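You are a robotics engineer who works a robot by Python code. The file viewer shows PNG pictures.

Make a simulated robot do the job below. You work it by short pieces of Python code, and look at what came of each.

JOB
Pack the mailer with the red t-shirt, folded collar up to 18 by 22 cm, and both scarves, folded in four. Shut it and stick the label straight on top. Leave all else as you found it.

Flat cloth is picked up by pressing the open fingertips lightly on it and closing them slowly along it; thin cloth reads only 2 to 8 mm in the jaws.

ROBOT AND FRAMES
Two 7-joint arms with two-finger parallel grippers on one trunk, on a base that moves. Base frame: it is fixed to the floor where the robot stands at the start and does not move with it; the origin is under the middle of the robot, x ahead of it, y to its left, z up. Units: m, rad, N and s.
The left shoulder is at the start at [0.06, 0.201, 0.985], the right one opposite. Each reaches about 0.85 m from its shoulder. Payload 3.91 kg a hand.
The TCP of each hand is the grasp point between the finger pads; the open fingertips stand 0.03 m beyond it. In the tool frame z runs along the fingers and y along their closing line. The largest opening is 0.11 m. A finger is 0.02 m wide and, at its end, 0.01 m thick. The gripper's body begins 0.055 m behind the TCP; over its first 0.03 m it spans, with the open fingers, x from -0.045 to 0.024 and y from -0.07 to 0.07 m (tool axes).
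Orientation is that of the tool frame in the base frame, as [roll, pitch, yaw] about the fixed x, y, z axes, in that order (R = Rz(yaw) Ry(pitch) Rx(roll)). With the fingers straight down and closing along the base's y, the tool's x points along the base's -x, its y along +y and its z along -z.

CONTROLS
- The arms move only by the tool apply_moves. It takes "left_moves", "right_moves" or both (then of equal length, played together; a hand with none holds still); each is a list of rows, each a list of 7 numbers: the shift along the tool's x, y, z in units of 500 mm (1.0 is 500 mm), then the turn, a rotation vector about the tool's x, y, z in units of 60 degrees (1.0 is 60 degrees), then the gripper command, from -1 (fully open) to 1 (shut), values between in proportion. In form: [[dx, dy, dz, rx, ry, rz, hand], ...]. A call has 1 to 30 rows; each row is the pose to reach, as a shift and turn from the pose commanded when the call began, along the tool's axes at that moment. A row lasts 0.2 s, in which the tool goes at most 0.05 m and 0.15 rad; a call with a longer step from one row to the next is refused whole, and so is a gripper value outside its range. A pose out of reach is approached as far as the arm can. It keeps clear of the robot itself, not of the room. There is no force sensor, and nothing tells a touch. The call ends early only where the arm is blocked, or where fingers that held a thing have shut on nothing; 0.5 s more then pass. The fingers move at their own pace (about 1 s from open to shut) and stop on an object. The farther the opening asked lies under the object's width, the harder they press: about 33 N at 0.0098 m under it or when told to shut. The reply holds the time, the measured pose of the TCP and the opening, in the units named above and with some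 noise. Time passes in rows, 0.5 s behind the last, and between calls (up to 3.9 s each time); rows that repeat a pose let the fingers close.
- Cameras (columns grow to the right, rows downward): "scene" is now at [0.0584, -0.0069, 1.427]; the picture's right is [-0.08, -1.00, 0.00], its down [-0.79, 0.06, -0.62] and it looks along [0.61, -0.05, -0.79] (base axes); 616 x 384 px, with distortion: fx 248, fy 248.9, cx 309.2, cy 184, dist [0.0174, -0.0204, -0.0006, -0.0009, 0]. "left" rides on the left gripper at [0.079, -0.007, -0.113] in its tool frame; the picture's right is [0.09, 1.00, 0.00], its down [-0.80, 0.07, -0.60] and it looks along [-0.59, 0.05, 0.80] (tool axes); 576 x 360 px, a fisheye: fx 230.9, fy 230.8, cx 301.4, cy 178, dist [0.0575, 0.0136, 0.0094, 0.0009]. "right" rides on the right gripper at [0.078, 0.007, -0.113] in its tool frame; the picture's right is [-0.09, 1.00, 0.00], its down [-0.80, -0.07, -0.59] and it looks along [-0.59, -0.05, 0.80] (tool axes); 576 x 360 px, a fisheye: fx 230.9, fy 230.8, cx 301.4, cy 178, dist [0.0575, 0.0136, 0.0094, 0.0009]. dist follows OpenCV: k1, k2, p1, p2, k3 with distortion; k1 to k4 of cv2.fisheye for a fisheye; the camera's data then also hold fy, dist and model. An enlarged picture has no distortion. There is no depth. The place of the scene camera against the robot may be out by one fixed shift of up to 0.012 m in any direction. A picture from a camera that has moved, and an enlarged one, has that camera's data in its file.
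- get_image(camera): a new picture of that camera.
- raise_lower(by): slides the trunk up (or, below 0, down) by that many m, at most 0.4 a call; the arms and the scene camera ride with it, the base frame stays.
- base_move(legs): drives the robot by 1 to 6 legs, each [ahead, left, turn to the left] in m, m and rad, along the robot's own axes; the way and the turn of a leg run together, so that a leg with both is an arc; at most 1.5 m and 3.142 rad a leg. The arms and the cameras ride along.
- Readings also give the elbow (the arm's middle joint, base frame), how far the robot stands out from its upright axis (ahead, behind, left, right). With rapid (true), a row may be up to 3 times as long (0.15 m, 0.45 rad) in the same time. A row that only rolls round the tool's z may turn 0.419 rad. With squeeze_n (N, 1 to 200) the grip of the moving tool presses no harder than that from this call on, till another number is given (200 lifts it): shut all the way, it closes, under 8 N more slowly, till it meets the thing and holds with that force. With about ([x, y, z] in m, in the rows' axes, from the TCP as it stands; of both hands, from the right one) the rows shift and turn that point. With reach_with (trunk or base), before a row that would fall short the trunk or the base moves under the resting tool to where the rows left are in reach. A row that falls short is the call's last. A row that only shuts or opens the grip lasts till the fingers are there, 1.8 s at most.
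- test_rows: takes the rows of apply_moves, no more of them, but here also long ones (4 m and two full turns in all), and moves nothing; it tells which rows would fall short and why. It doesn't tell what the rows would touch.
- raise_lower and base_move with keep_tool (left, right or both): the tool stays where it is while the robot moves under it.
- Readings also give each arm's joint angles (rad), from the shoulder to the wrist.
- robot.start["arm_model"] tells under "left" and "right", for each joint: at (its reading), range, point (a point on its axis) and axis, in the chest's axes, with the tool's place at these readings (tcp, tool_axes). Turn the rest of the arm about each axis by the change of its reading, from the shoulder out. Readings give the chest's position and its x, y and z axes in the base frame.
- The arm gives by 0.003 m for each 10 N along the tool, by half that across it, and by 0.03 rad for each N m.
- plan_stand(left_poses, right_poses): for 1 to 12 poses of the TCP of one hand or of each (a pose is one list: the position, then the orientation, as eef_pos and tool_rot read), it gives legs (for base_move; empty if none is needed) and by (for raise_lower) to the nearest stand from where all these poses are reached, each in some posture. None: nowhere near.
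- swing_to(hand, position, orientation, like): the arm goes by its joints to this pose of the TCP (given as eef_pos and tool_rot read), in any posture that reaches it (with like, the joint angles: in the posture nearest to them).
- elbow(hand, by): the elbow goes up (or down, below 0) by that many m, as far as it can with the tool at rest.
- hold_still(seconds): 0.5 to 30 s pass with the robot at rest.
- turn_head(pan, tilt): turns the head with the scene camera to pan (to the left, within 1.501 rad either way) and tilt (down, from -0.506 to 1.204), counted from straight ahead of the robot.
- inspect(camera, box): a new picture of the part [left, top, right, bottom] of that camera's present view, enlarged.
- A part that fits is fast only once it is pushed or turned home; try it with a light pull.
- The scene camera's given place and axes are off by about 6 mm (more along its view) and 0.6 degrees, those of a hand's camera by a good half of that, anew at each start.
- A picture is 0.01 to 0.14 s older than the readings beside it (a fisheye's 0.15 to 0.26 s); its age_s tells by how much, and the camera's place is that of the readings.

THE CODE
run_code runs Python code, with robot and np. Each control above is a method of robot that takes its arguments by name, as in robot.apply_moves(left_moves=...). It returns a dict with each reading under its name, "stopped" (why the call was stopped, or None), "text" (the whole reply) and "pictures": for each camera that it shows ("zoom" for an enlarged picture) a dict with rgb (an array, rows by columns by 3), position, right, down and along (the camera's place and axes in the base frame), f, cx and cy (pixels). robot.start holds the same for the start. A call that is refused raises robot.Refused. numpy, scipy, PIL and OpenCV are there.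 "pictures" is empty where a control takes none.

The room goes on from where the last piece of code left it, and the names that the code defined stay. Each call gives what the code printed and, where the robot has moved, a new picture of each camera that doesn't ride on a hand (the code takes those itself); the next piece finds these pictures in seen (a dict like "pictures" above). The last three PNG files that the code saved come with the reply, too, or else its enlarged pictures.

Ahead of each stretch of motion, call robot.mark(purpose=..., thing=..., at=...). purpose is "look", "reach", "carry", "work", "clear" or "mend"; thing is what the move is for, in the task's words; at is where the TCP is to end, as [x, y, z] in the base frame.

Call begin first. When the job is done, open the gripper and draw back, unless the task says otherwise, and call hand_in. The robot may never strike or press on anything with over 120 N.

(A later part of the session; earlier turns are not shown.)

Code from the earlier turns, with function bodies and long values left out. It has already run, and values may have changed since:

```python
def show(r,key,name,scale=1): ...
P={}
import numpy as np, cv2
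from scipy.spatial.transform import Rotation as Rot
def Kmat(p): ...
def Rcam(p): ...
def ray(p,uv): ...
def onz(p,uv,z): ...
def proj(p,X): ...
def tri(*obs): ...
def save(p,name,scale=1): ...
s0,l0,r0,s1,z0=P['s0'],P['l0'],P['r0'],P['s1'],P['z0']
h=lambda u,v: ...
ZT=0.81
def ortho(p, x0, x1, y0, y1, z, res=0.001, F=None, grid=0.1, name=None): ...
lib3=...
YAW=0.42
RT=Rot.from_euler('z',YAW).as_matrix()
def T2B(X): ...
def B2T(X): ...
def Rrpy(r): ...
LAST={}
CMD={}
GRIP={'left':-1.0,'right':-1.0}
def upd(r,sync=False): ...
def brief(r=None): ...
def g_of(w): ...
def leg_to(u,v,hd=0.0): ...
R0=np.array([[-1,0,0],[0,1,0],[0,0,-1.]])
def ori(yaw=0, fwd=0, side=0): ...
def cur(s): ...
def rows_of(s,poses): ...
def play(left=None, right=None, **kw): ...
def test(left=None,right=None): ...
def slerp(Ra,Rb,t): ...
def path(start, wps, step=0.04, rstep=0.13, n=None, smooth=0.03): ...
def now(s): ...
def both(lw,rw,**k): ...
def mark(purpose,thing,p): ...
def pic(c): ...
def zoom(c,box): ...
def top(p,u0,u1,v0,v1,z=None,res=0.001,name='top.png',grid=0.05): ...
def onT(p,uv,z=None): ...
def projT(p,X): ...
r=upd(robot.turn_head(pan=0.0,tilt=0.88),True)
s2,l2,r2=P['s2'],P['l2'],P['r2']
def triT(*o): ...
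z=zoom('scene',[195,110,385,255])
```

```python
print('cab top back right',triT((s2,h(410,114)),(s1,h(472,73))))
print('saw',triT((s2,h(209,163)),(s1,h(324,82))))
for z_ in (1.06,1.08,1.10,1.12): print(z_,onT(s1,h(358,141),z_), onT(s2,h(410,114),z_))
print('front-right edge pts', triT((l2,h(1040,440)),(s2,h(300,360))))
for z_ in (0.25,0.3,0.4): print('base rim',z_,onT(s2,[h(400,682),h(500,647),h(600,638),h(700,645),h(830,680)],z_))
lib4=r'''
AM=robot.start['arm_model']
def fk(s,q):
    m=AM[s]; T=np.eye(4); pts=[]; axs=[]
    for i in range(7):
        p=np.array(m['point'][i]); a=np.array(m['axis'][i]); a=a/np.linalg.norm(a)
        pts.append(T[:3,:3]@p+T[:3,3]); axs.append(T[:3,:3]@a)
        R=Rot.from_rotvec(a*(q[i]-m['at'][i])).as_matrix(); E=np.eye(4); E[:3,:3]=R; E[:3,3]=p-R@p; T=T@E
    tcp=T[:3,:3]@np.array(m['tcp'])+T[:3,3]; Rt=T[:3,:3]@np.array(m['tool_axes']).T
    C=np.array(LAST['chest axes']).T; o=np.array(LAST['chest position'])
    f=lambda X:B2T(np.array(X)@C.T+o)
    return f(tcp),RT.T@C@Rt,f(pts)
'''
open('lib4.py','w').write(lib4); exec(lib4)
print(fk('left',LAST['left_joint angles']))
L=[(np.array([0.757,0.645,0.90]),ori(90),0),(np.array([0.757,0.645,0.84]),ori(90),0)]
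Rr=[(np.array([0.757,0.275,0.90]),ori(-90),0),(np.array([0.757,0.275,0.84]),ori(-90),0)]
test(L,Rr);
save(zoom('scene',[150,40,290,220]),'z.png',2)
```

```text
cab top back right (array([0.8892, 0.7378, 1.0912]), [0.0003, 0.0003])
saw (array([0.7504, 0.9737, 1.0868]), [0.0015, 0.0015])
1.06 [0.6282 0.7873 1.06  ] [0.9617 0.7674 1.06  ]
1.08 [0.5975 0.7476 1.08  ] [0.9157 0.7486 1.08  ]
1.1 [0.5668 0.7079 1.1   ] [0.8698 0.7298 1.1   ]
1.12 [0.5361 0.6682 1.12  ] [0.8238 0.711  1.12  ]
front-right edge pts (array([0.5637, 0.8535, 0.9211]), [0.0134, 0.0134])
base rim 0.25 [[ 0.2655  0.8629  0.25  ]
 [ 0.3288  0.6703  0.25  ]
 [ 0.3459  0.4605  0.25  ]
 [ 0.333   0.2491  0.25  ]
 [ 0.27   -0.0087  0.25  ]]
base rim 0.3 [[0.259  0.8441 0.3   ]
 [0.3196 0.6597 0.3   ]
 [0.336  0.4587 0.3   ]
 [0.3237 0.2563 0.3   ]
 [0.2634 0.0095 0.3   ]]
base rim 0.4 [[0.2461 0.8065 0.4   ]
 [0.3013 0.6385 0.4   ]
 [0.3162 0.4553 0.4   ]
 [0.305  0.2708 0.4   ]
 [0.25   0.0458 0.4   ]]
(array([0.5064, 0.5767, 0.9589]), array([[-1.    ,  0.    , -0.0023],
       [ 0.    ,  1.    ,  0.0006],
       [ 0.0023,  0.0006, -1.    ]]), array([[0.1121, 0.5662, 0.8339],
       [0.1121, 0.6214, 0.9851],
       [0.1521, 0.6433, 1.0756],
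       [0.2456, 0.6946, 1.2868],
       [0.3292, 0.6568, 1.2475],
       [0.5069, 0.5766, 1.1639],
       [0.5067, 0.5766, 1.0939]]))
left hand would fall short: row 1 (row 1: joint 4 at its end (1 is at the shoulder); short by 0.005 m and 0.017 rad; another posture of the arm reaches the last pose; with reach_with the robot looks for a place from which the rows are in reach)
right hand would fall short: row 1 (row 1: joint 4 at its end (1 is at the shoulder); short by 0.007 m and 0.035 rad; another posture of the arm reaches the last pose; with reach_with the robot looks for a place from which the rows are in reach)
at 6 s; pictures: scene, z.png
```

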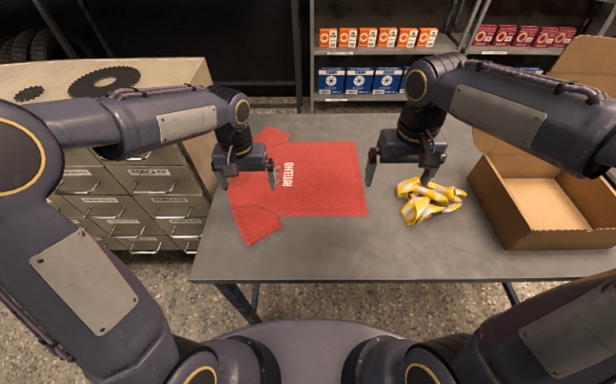

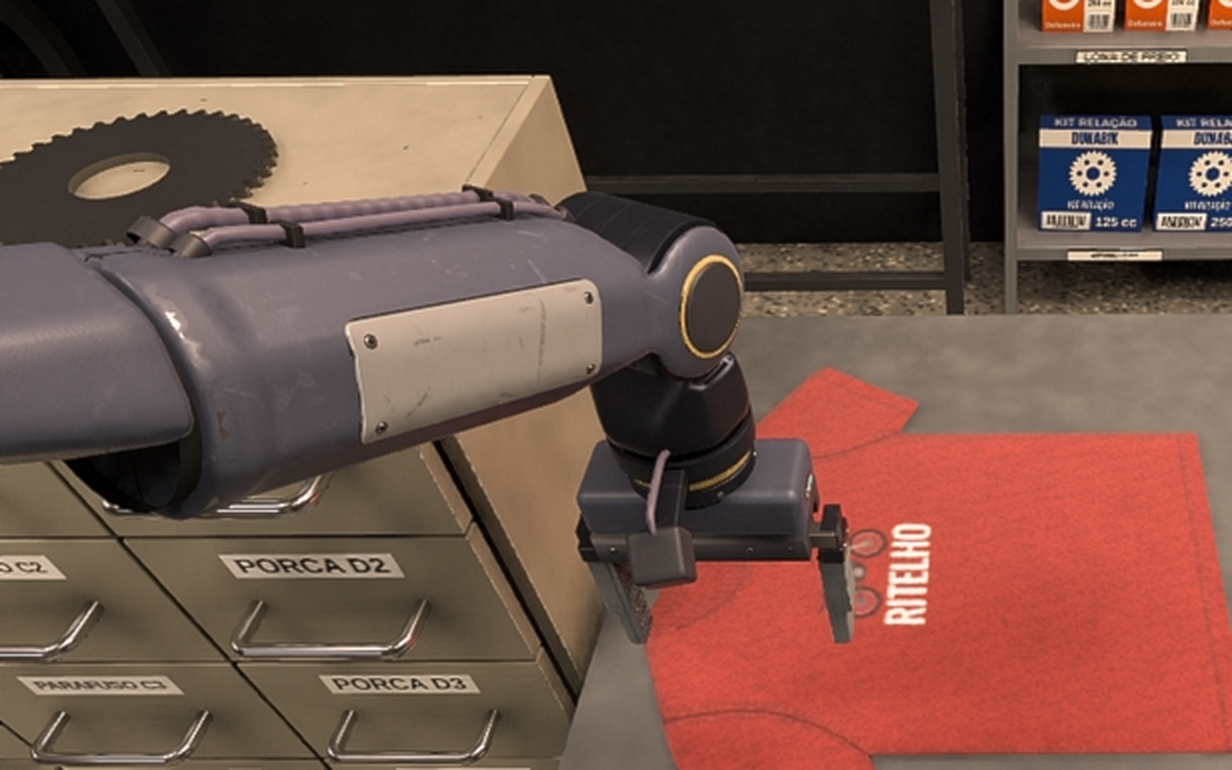

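```python
A=lambda *a:np.array(a,float)
gO=g_of(0.046)
RL=ori(90,0,5); RR=ori(-90)
pL=A(0.577,0.650,ZT)-0.03*RL[:,2]; pR=A(0.577,0.272,ZT+0.03)
up=A(0,0,1)
L,Rr=both([(A(0.555,0.60,0.93),RL,gO),(pL+0.02*up,RL,gO)],[(A(0.565,0.268,0.93),RR,gO),(pR+0.02*up,RR,gO)])
print(len(L))
# check also the later lift and lay-down
L2=[L[-1],(pL,RL,1),(A(0.45,0.62,1.05),ori(90,10),1),(A(0.36,0.60,1.20),ori(90,15),1),(A(0.55,0.60,1.0),ori(90,-5),1),(A(0.70,0.60,0.845),ori(90,-10),1)]
R2=[Rr[-1],(pR,RR,1),(A(0.45,0.242,1.05),ori(-90,10),1),(A(0.36,0.222,1.20),ori(-90,15),1),(A(0.55,0.222,1.0),ori(-90,-5),1),(A(0.70,0.222,0.845),ori(-90,-10),1)]
test(L2,R2);
```

```text
15
every row is in reach
at 6 s; pictures: scene
```

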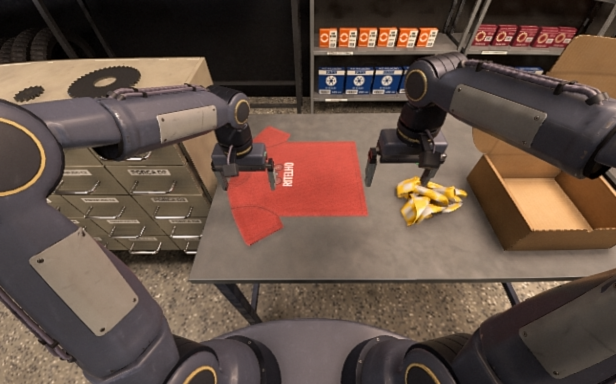

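```python
mark('reach','red t-shirt',pL)
play(L,Rr); brief()
P['l3']=pic('left'); P['r3']=pic('right')
save(np.vstack([P['l3']['rgb'],P['r3']['rgb']]),'lr.png',1.7)
a=top(P['l3'],0.38,0.78,0.44,0.76,res=0.0006,name=None,grid=0.02); b=top(P['r3'],0.38,0.78,0.16,0.48,res=0.0006,name=None,grid=0.02)
save(np.hstack([a,b]),'top.png')
```

```text
t 10.1 stopped None
left T [0.5762 0.6468 0.8606] w 0.0456 z [-0.    0.08 -1.  ] y [-1.  0.  0.] elb [0.32 0.65 1.25] q [-0.29  0.7  -0.36  1.53 -0.25  0.96  1.72]
right T [0.5767 0.272  0.8601] w 0.0462 z [-0. -0. -1.] y [ 1.    0.01 -0.  ] elb [0.33 0.19 1.24] q [-0.3   0.74 -0.2   1.52 -0.26  0.97  1.87]
base T [0.0538 0.4194] head -0.003 chest z 0.9849
at 10 s; pictures: scene, lr.png, top.png
```

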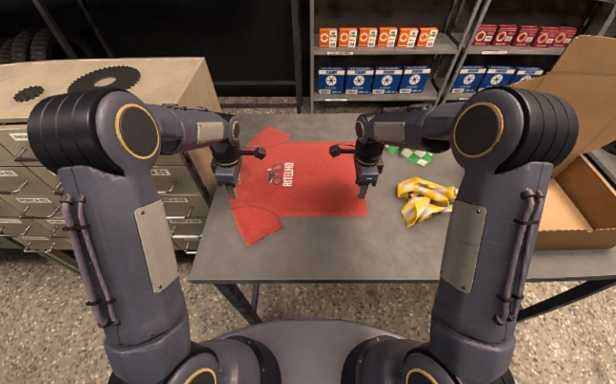

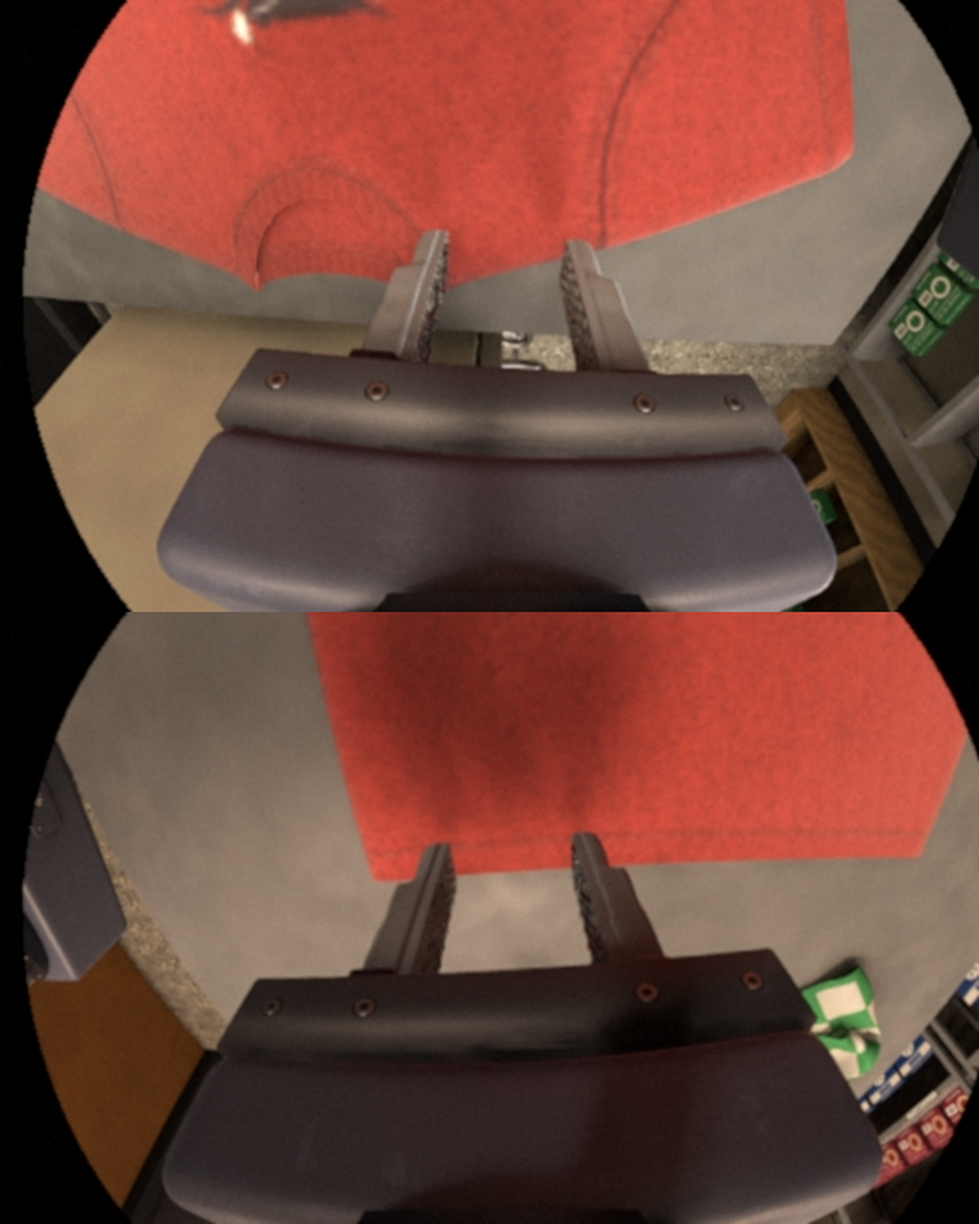

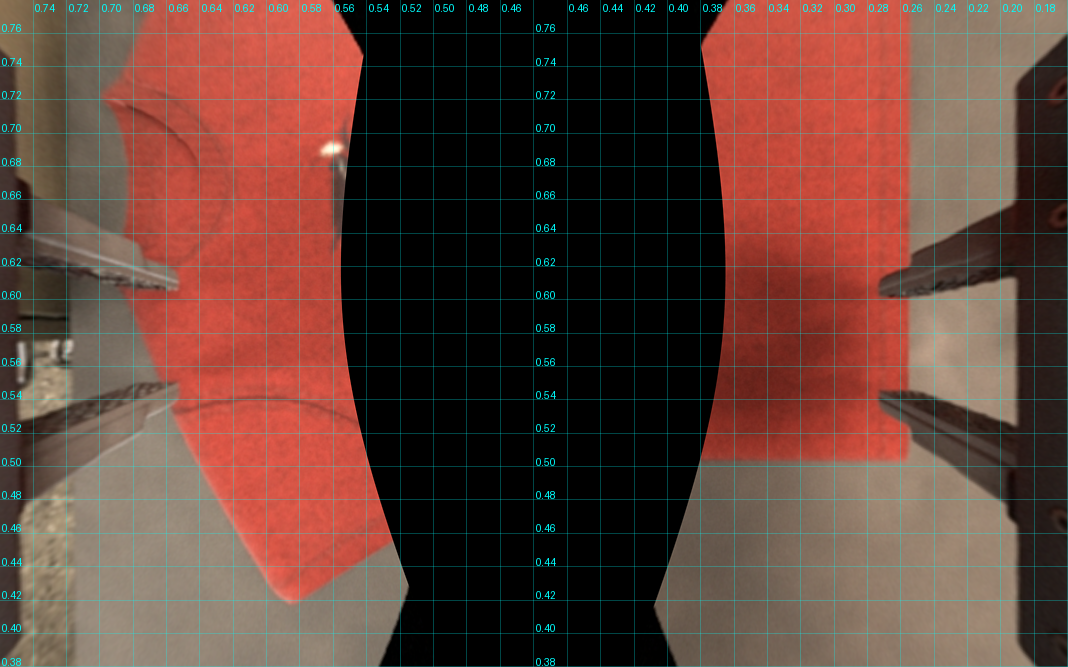

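```python
l3,r3=P['l3'],P['r3']
k=lambda u,v:((u+0.5)/1.7-0.5,(v+0.5)/1.7-0.5)
print('hem near',triT((r3,k(371,881-612)),(l2,h(154,194)),(r2,h(632,217)),(s2,h(735,432))))
print('hem near',triT((r3,k(371,881-612)),(l2,h(154,194))))
print('hem far',triT((r3,k(921,856-612)),(s2,h(709,283))))
print('sleeve',triT((l3,k(853,155)),(l2,h(636,22)),(r2,h(1025,112)),(s2,h(500,491))))
save(zoom('left',[110,70,290,190]),'z.png',1.5)
save(zoom('right',[180,100,400,220]),'z2.png',1.5)
save(zoom('scene',[215,120,315,250]),'z3.png',1.5)
```

```text
hem near (array([0.5019, 0.2523, 0.809 ]), [0.0031, 0.004, 0.0057, 0.0031])
hem near (array([0.5045, 0.2588, 0.8152]), [0.0007, 0.0007])
hem far (array([0.8452, 0.2487, 0.7994]), [0.0001, 0.0001])
sleeve (array([0.4101, 0.5844, 0.8078]), [0.0035, 0.0009, 0.0059, 0.0041])
at 10 s; pictures: z.png, z2.png, z3.png
```

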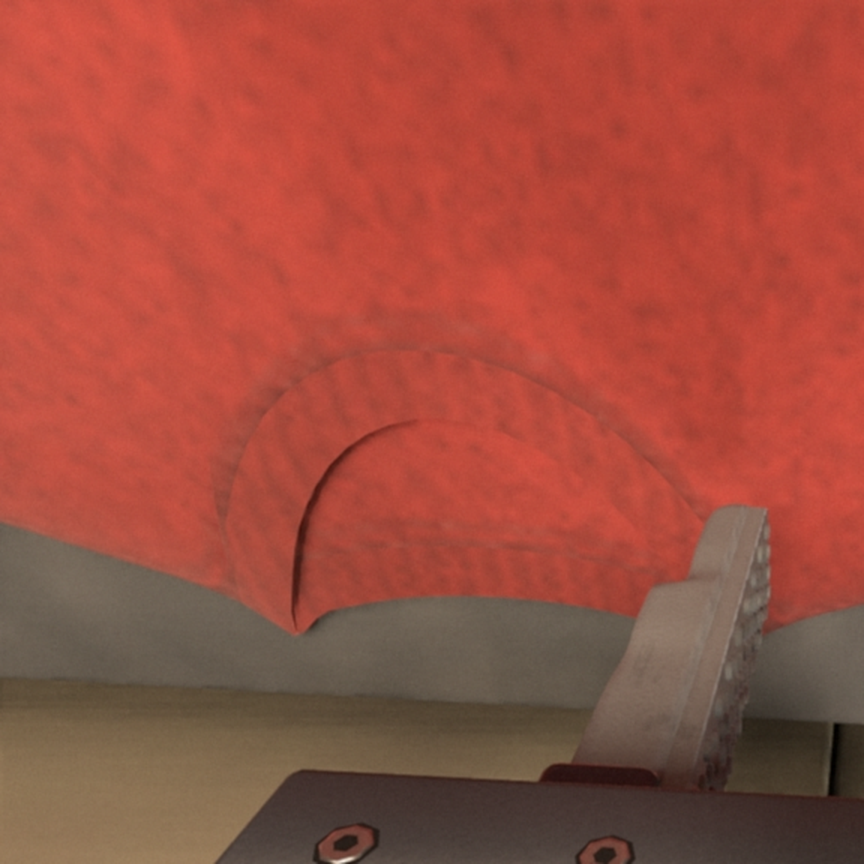

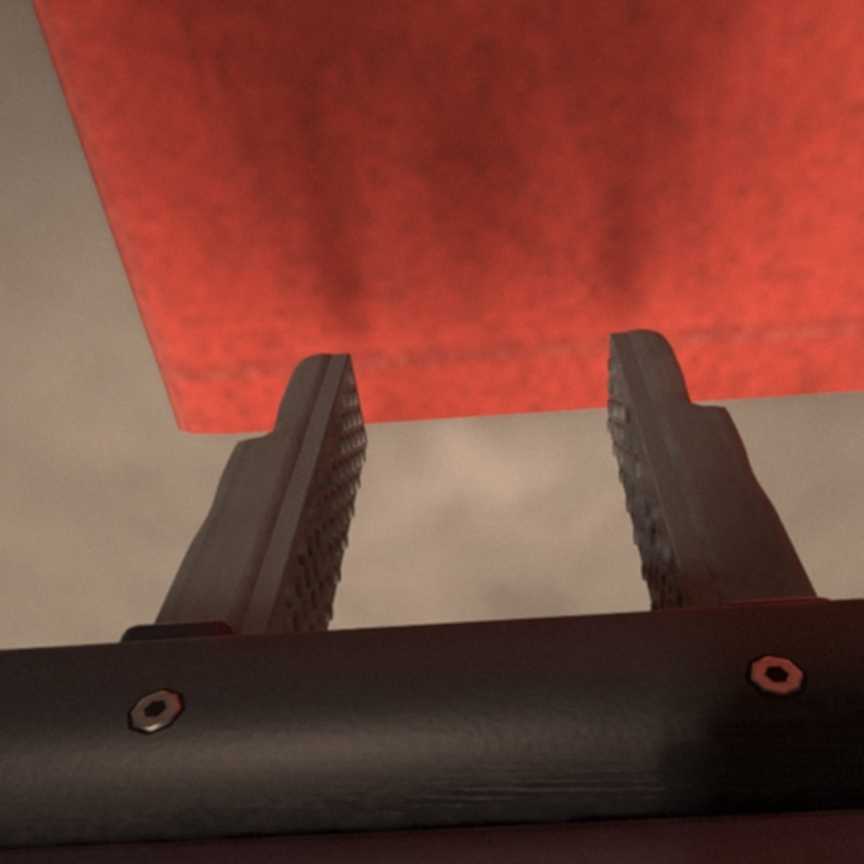

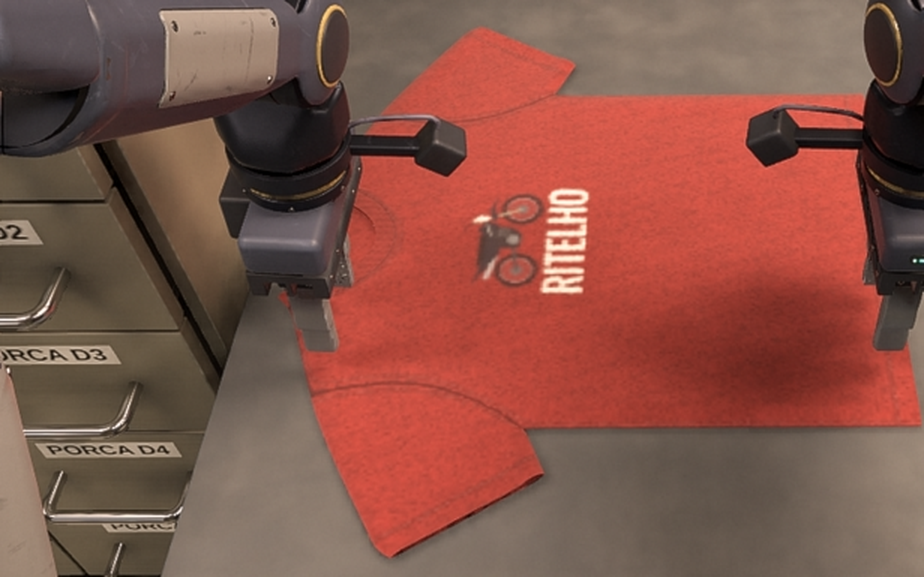

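```python
def tipto(p,R): return np.array(p,float)-0.03*R[:,2]
def dev():
    for s in('left','right'):
        print(s,'meas-cmd mm',((B2T(LAST[s+'_eef_pos'])-cur(s)[0])*1000).round(1),'tip z',round(LAST[s+'_eef_pos'][2]+0.03*Rrpy(LAST[s+'_tool_rot'])[2,2],4),'w',LAST[s+'_grip_width'])
L,Rr=both([(tipto([0.577,0.650,0.802],RL),RL,gO)],[(tipto([0.577,0.272,0.802],RR),RR,gO)],step=0.01)
play(L,Rr); dev()
```

```text
left meas-cmd mm [-0.7 -1.   1.4] tip z 0.8034 w 0.0456
right meas-cmd mm [-0.4 -0.5  0.9] tip z 0.8029 w 0.0462
at 11 s; pictures: scene
```

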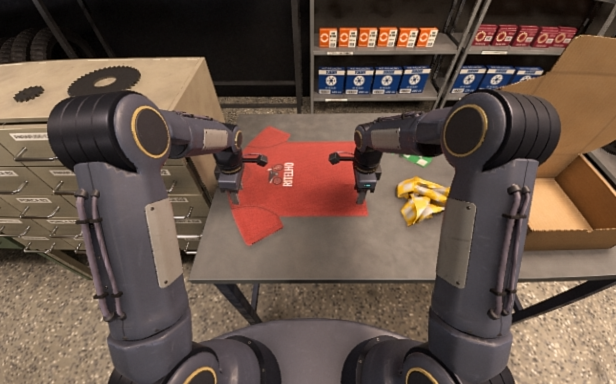

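```python
play([(tipto([0.577,0.650,0.799],RL),RL,gO)],[(tipto([0.577,0.272,0.799],RR),RR,gO)]); dev()
save(zoom('left',[230,90,390,210]),'z.png',1)
save(zoom('right',[200,100,400,220]),'z2.png',1)
```

```text
left meas-cmd mm [-0.7 -0.9  3.9] tip z 0.8029 w 0.0456
right meas-cmd mm [-0.4 -0.4  3.4] tip z 0.8024 w 0.0459
at 12 s; pictures: scene, z.png, z2.png
```

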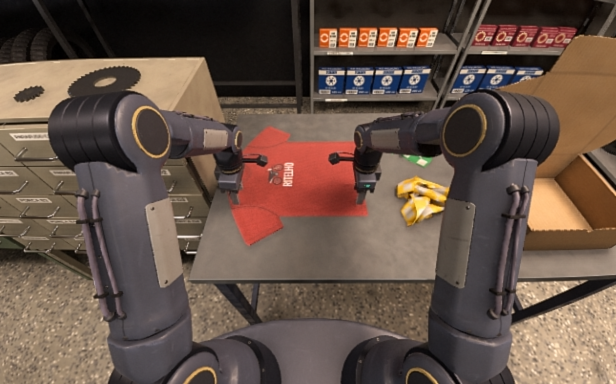

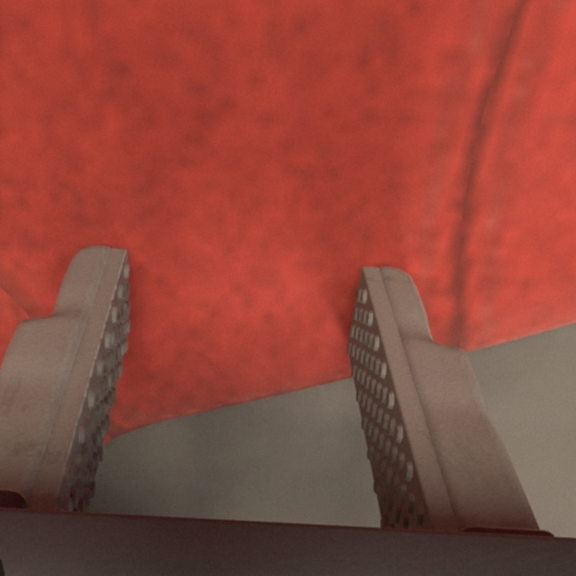

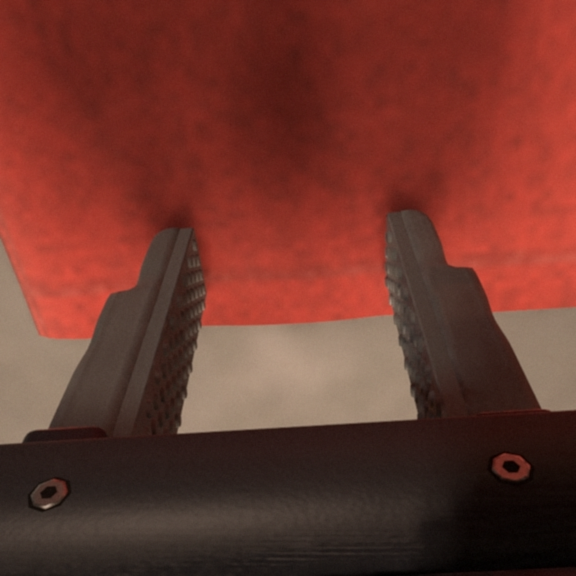

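```python
ZT=0.801
def closing(s,w0,n=8):
    p,R=cur(s); return [(p,R,g_of(w)) for w in np.linspace(w0,0,n+1)[1:]]+[(p,R,1.0)]
play(closing('left',0.046),closing('right',0.046)); dev()
def look3(lbox=(200,70,400,220),rbox=(200,70,400,220),sbox=None):
    a=zoom('left',lbox)['rgb']; b=zoom('right',rbox)['rgb']
    H=max(a.shape[0],b.shape[0]); f=lambda x:np.pad(x,((0,H-x.shape[0]),(0,0),(0,0)))
    save(np.hstack([f(a),f(b)]),'lr.png')
    if sbox: P['z']=zoom('scene',sbox); save(P['z'],'z.png',2)
look3(sbox=[205,115,385,255])
```

```text
left meas-cmd mm [-0.2 -1.5  4. ] tip z 0.803 w 0.0062
right meas-cmd mm [-0.3  0.1  3.4] tip z 0.8024 w 0.007
at 21 s; pictures: scene, lr.png, z.png
```

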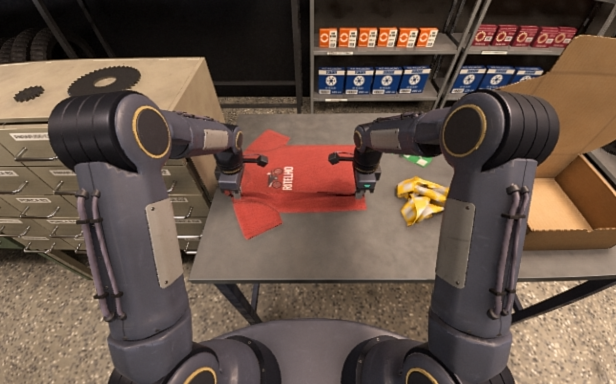

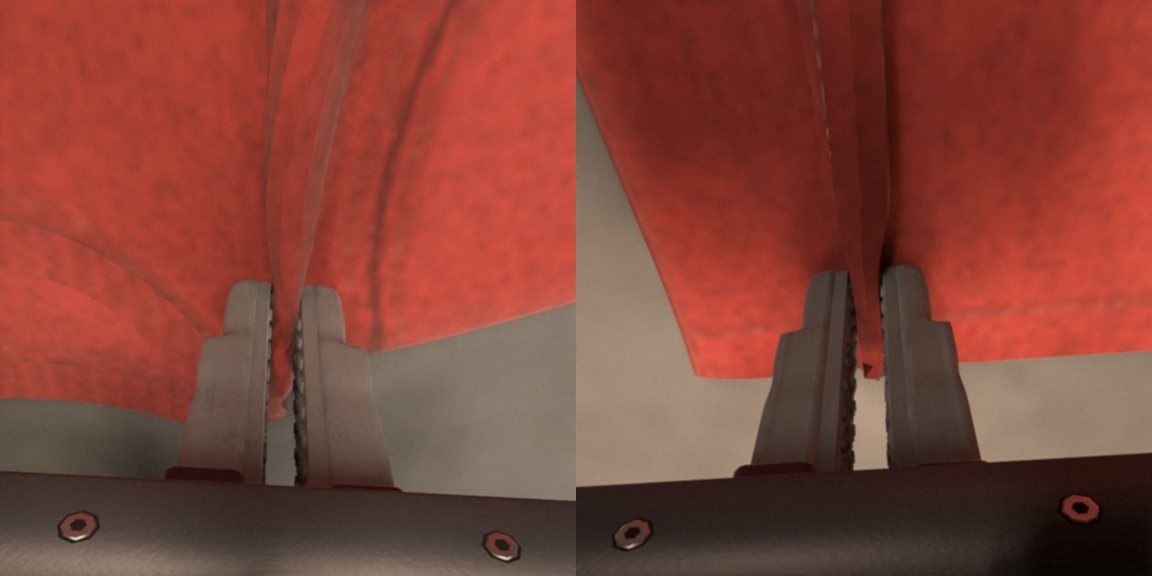

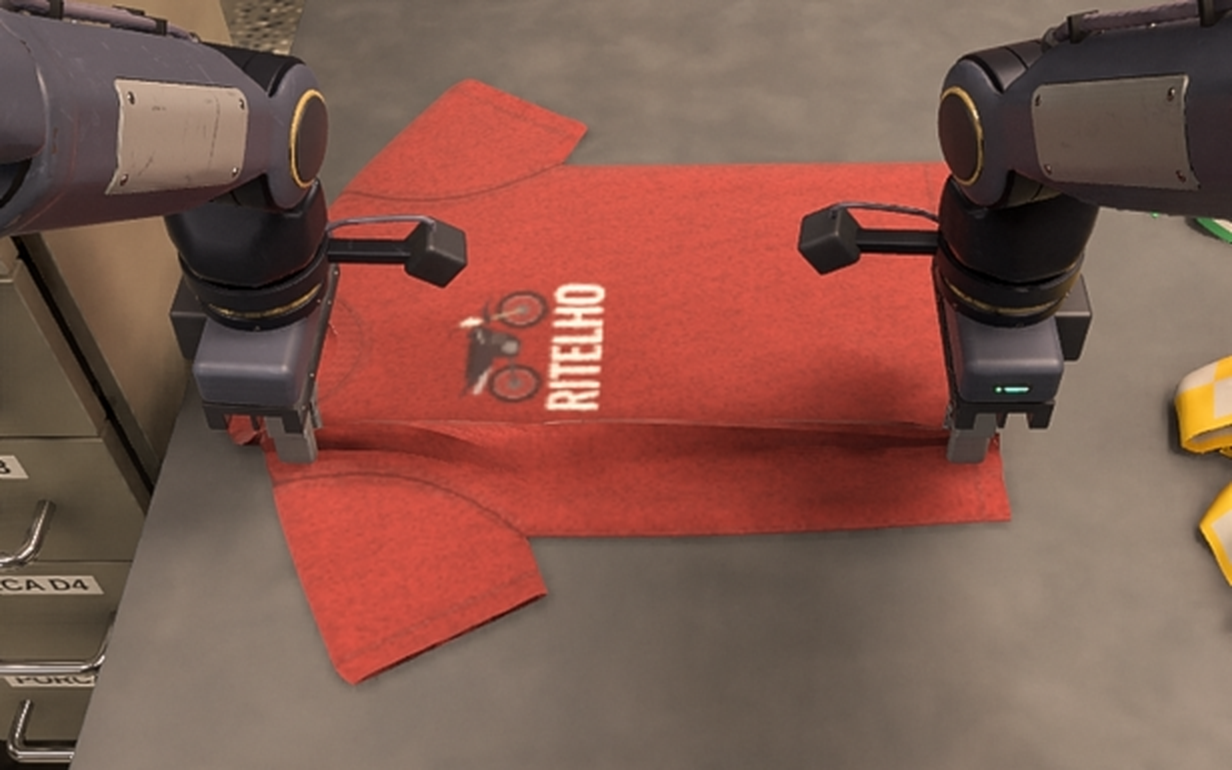

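```python
def pair(wps,**k):
    # wps: (u, v_left, tip z, fwd lean, grip); the right hand keeps SEP from the left
    lw=[(tipto([u,v,z],ori(90,f)),ori(90,f),g) for u,v,z,f,g in wps]
    rw=[(tipto([u,v-SEP,z],ori(-90,f)),ori(-90,f),g) for u,v,z,f,g in wps]
    return both(lw,rw,**k)
SEP=0.380
L,Rr=pair([(0.572,0.645,0.87,0,1),(0.50,0.625,1.03,3,1),(0.385,0.605,1.15,8,1)],step=0.035)
test(L,Rr)
mark('work','red t-shirt',L[-1][0])
play(L,Rr); brief()
P['l4']=pic('left'); P['r4']=pic('right')
save(np.vstack([P['l4']['rgb'],P['r4']['rgb']]),'lr.png',1.5)
save(zoom('scene',[130,60,470,300]),'z.png',2)
```

```text
every row is in reach
t 23.7 stopped None
left T [0.3796 0.6046 1.1807] w 0.0039 z [ 0.14 -0.   -0.99] y [-0.99  0.   -0.14] elb [0.09 0.75 1.3 ] q [-0.73 -0.08 -0.15  1.55 -0.38  1.74  2.08]
right T [0.3799 0.2245 1.1805] w 0.0034 z [ 0.13  0.   -0.99] y [0.99 0.   0.13] elb [0.09 0.09 1.3 ] q [-0.61 -0.1  -0.06  1.55 -0.38  1.74  2.04]
base T [0.0538 0.4195] head -0.003 chest z 0.9847
at 24 s; pictures: scene, lr.png, z.png
```

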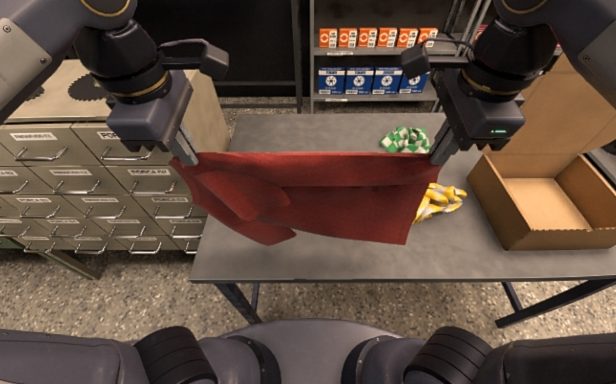

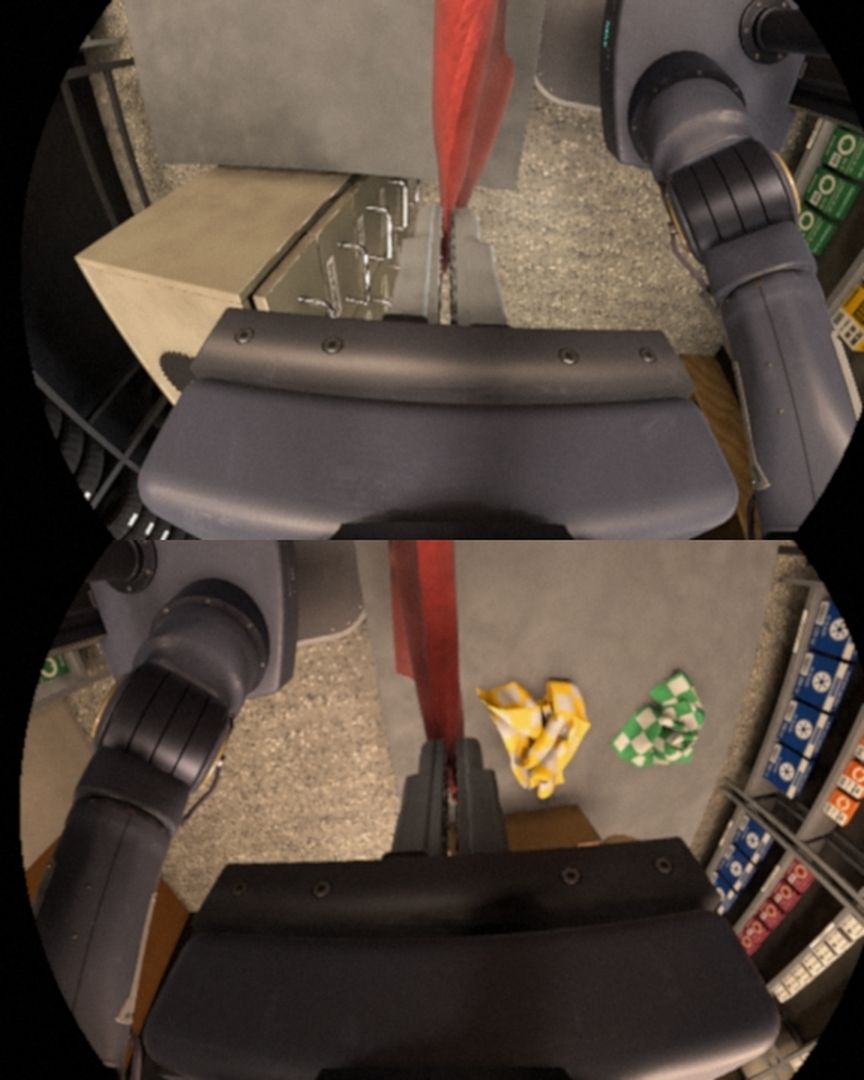

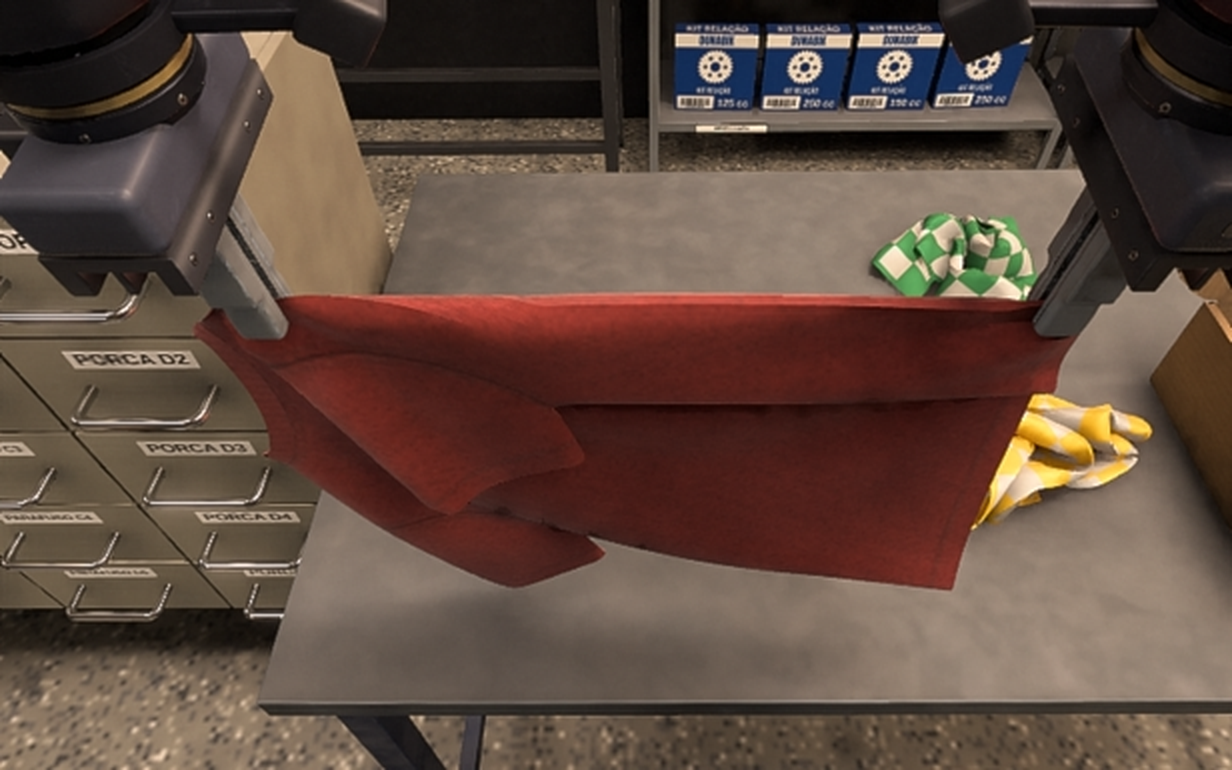

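```python
L,Rr=pair([(0.395,0.605,1.118,7,1),(0.56,0.605,0.962,0,1),(0.705,0.605,0.822,-6,1),(0.722,0.605,0.809,-6,1)],step=0.03,smooth=0.015)
t=test(L,Rr)
if 'every row' in t['text']:
    mark('work','red t-shirt',L[-1][0])
    play(L,Rr); brief(); dev()
    look3(lbox=(100,0,500,250),rbox=(100,0,500,250),sbox=[205,115,395,285])
```

```text
every row is in reach
t 30.5 stopped None
left T [0.7248 0.6043 0.8398] w 0.0039 z [-0.1  -0.   -0.99] y [-0.99  0.    0.1 ] elb [0.43 0.62 1.09] q [-0.12  1.28 -0.26  0.45 -0.09  1.53  1.62]
right T [0.7252 0.2249 0.8405] w 0.0034 z [-0.1 -0.  -1. ] y [ 1.   0.  -0.1] elb [0.43 0.21 1.09] q [-0.09  1.26 -0.2   0.46 -0.16  1.53  1.62]
base T [0.0538 0.4194] head -0.003 chest z 0.9846
left meas-cmd mm [-0.3 -0.7  1. ] tip z 0.81 w 0.0039
right meas-cmd mm [ 0.1 -0.1  1.7] tip z 0.8106 w 0.0034
at 31 s; pictures: scene, lr.png, z.png
```

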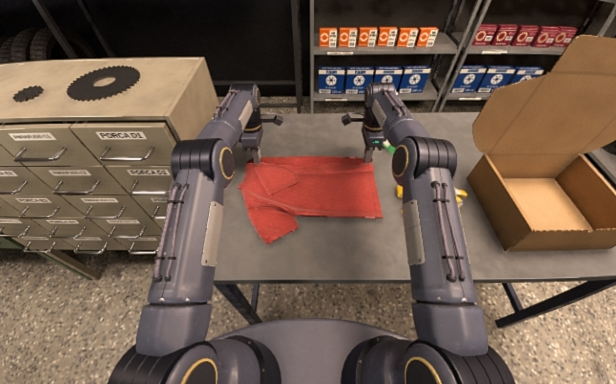

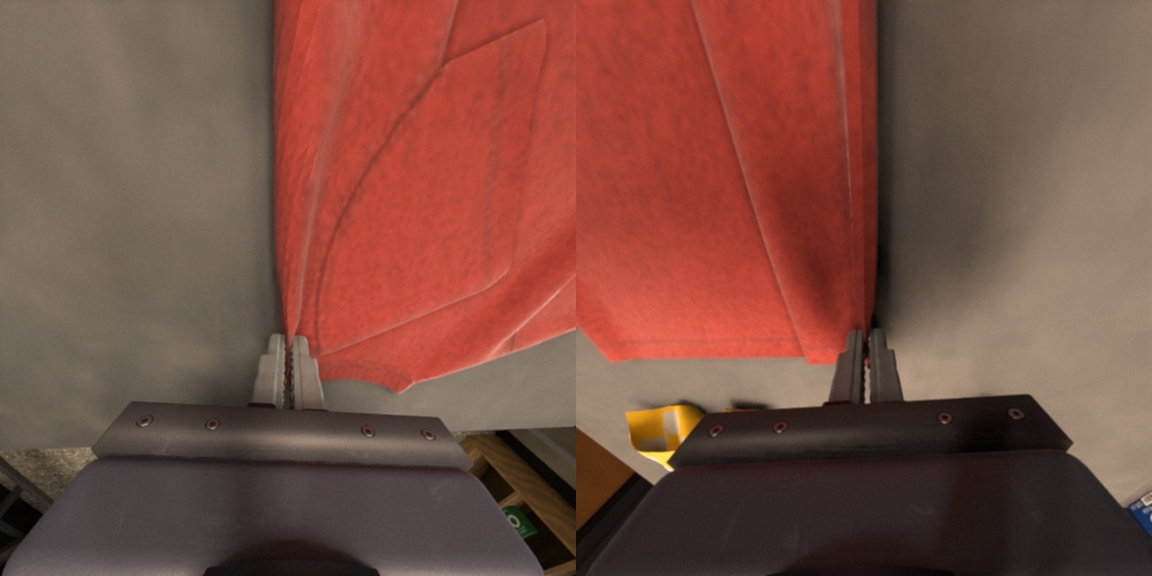

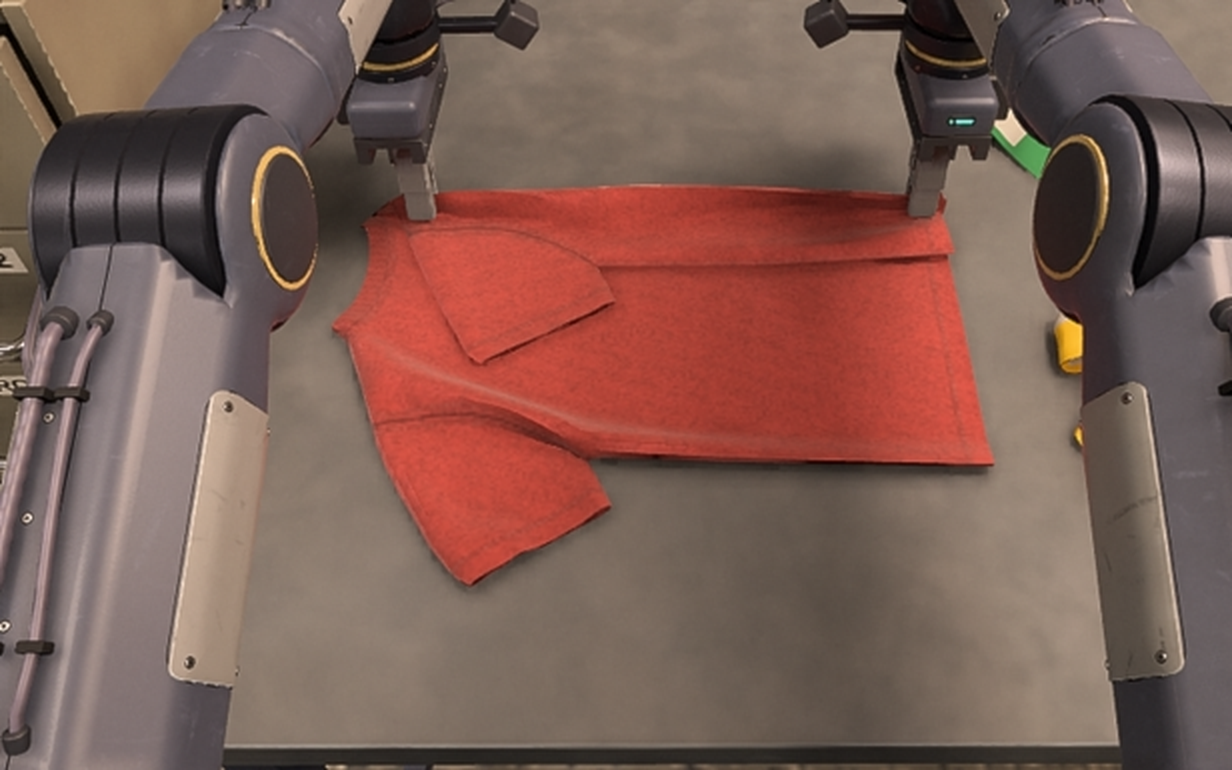

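```python
g2=g_of(0.022)
mark('clear','red t-shirt',[0.6,0.58,0.93])
pl,Rl=cur('left'); pr,Rr_=cur('right')
L=[(pl+A(0.004,0,0.002),Rl,g2)]*1+[(pl+A(0.008,0,0.004),Rl,g2)]*2; Rr=[(pr+A(0.004,0,0.002),Rr_,g2)]*1+[(pr+A(0.008,0,0.004),Rr_,g2)]*2
L+=path(L[-1],[(pl+A(0.006,0,0.045),Rl,g2),(A(0.62,0.60,0.95),ori(90),gO),(A(0.48,0.57,0.95),ori(90),gO)],smooth=0.02)
Rr+=path(Rr[-1],[(pr+A(0.006,0,0.045),Rr_,g2),(A(0.62,0.225,0.95),ori(-90),gO),(A(0.50,0.22,0.95),ori(-90),gO)],n=len(L)-3,smooth=0.02)
t=test(L,Rr)
if 'every row' in t['text']:
    play(L,Rr); brief()
    P['z5']=zoom('scene',[205,125,405,275]); save(P['z5'],'z.png',2)
    P['l5']=pic('left'); P['r5']=pic('right')
    top(P['z5'],0.33,0.80,0.12,0.72,z=0.805,res=0.0006,grid=0.02)
    a=top(P['l5'],0.33,0.80,0.40,0.72,z=0.805,res=0.0006,name=None,grid=0.02); b=top(P['r5'],0.33,0.80,0.12,0.40,z=0.805,res=0.0006,name=None,grid=0.02)
    save(np.hstack([a,b]),'top2.png')
```

```text
every row is in reach
t 33.4 stopped None
left T [0.4791 0.5699 0.9503] w 0.0459 z [-0.  0. -1.] y [-1.  0.  0.] elb [0.22 0.67 1.3 ] q [-0.53  0.38 -0.31  1.79 -0.26  1.08  1.94]
right T [0.4998 0.2197 0.9507] w 0.0454 z [ 0. -0. -1.] y [1. 0. 0.] elb [0.23 0.15 1.3 ] q [-0.35  0.37 -0.24  1.74 -0.3   1.11  1.83]
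base T [0.0538 0.4195] head -0.003 chest z 0.9849
at 33 s; pictures: scene, z.png, top.png, top2.png
```

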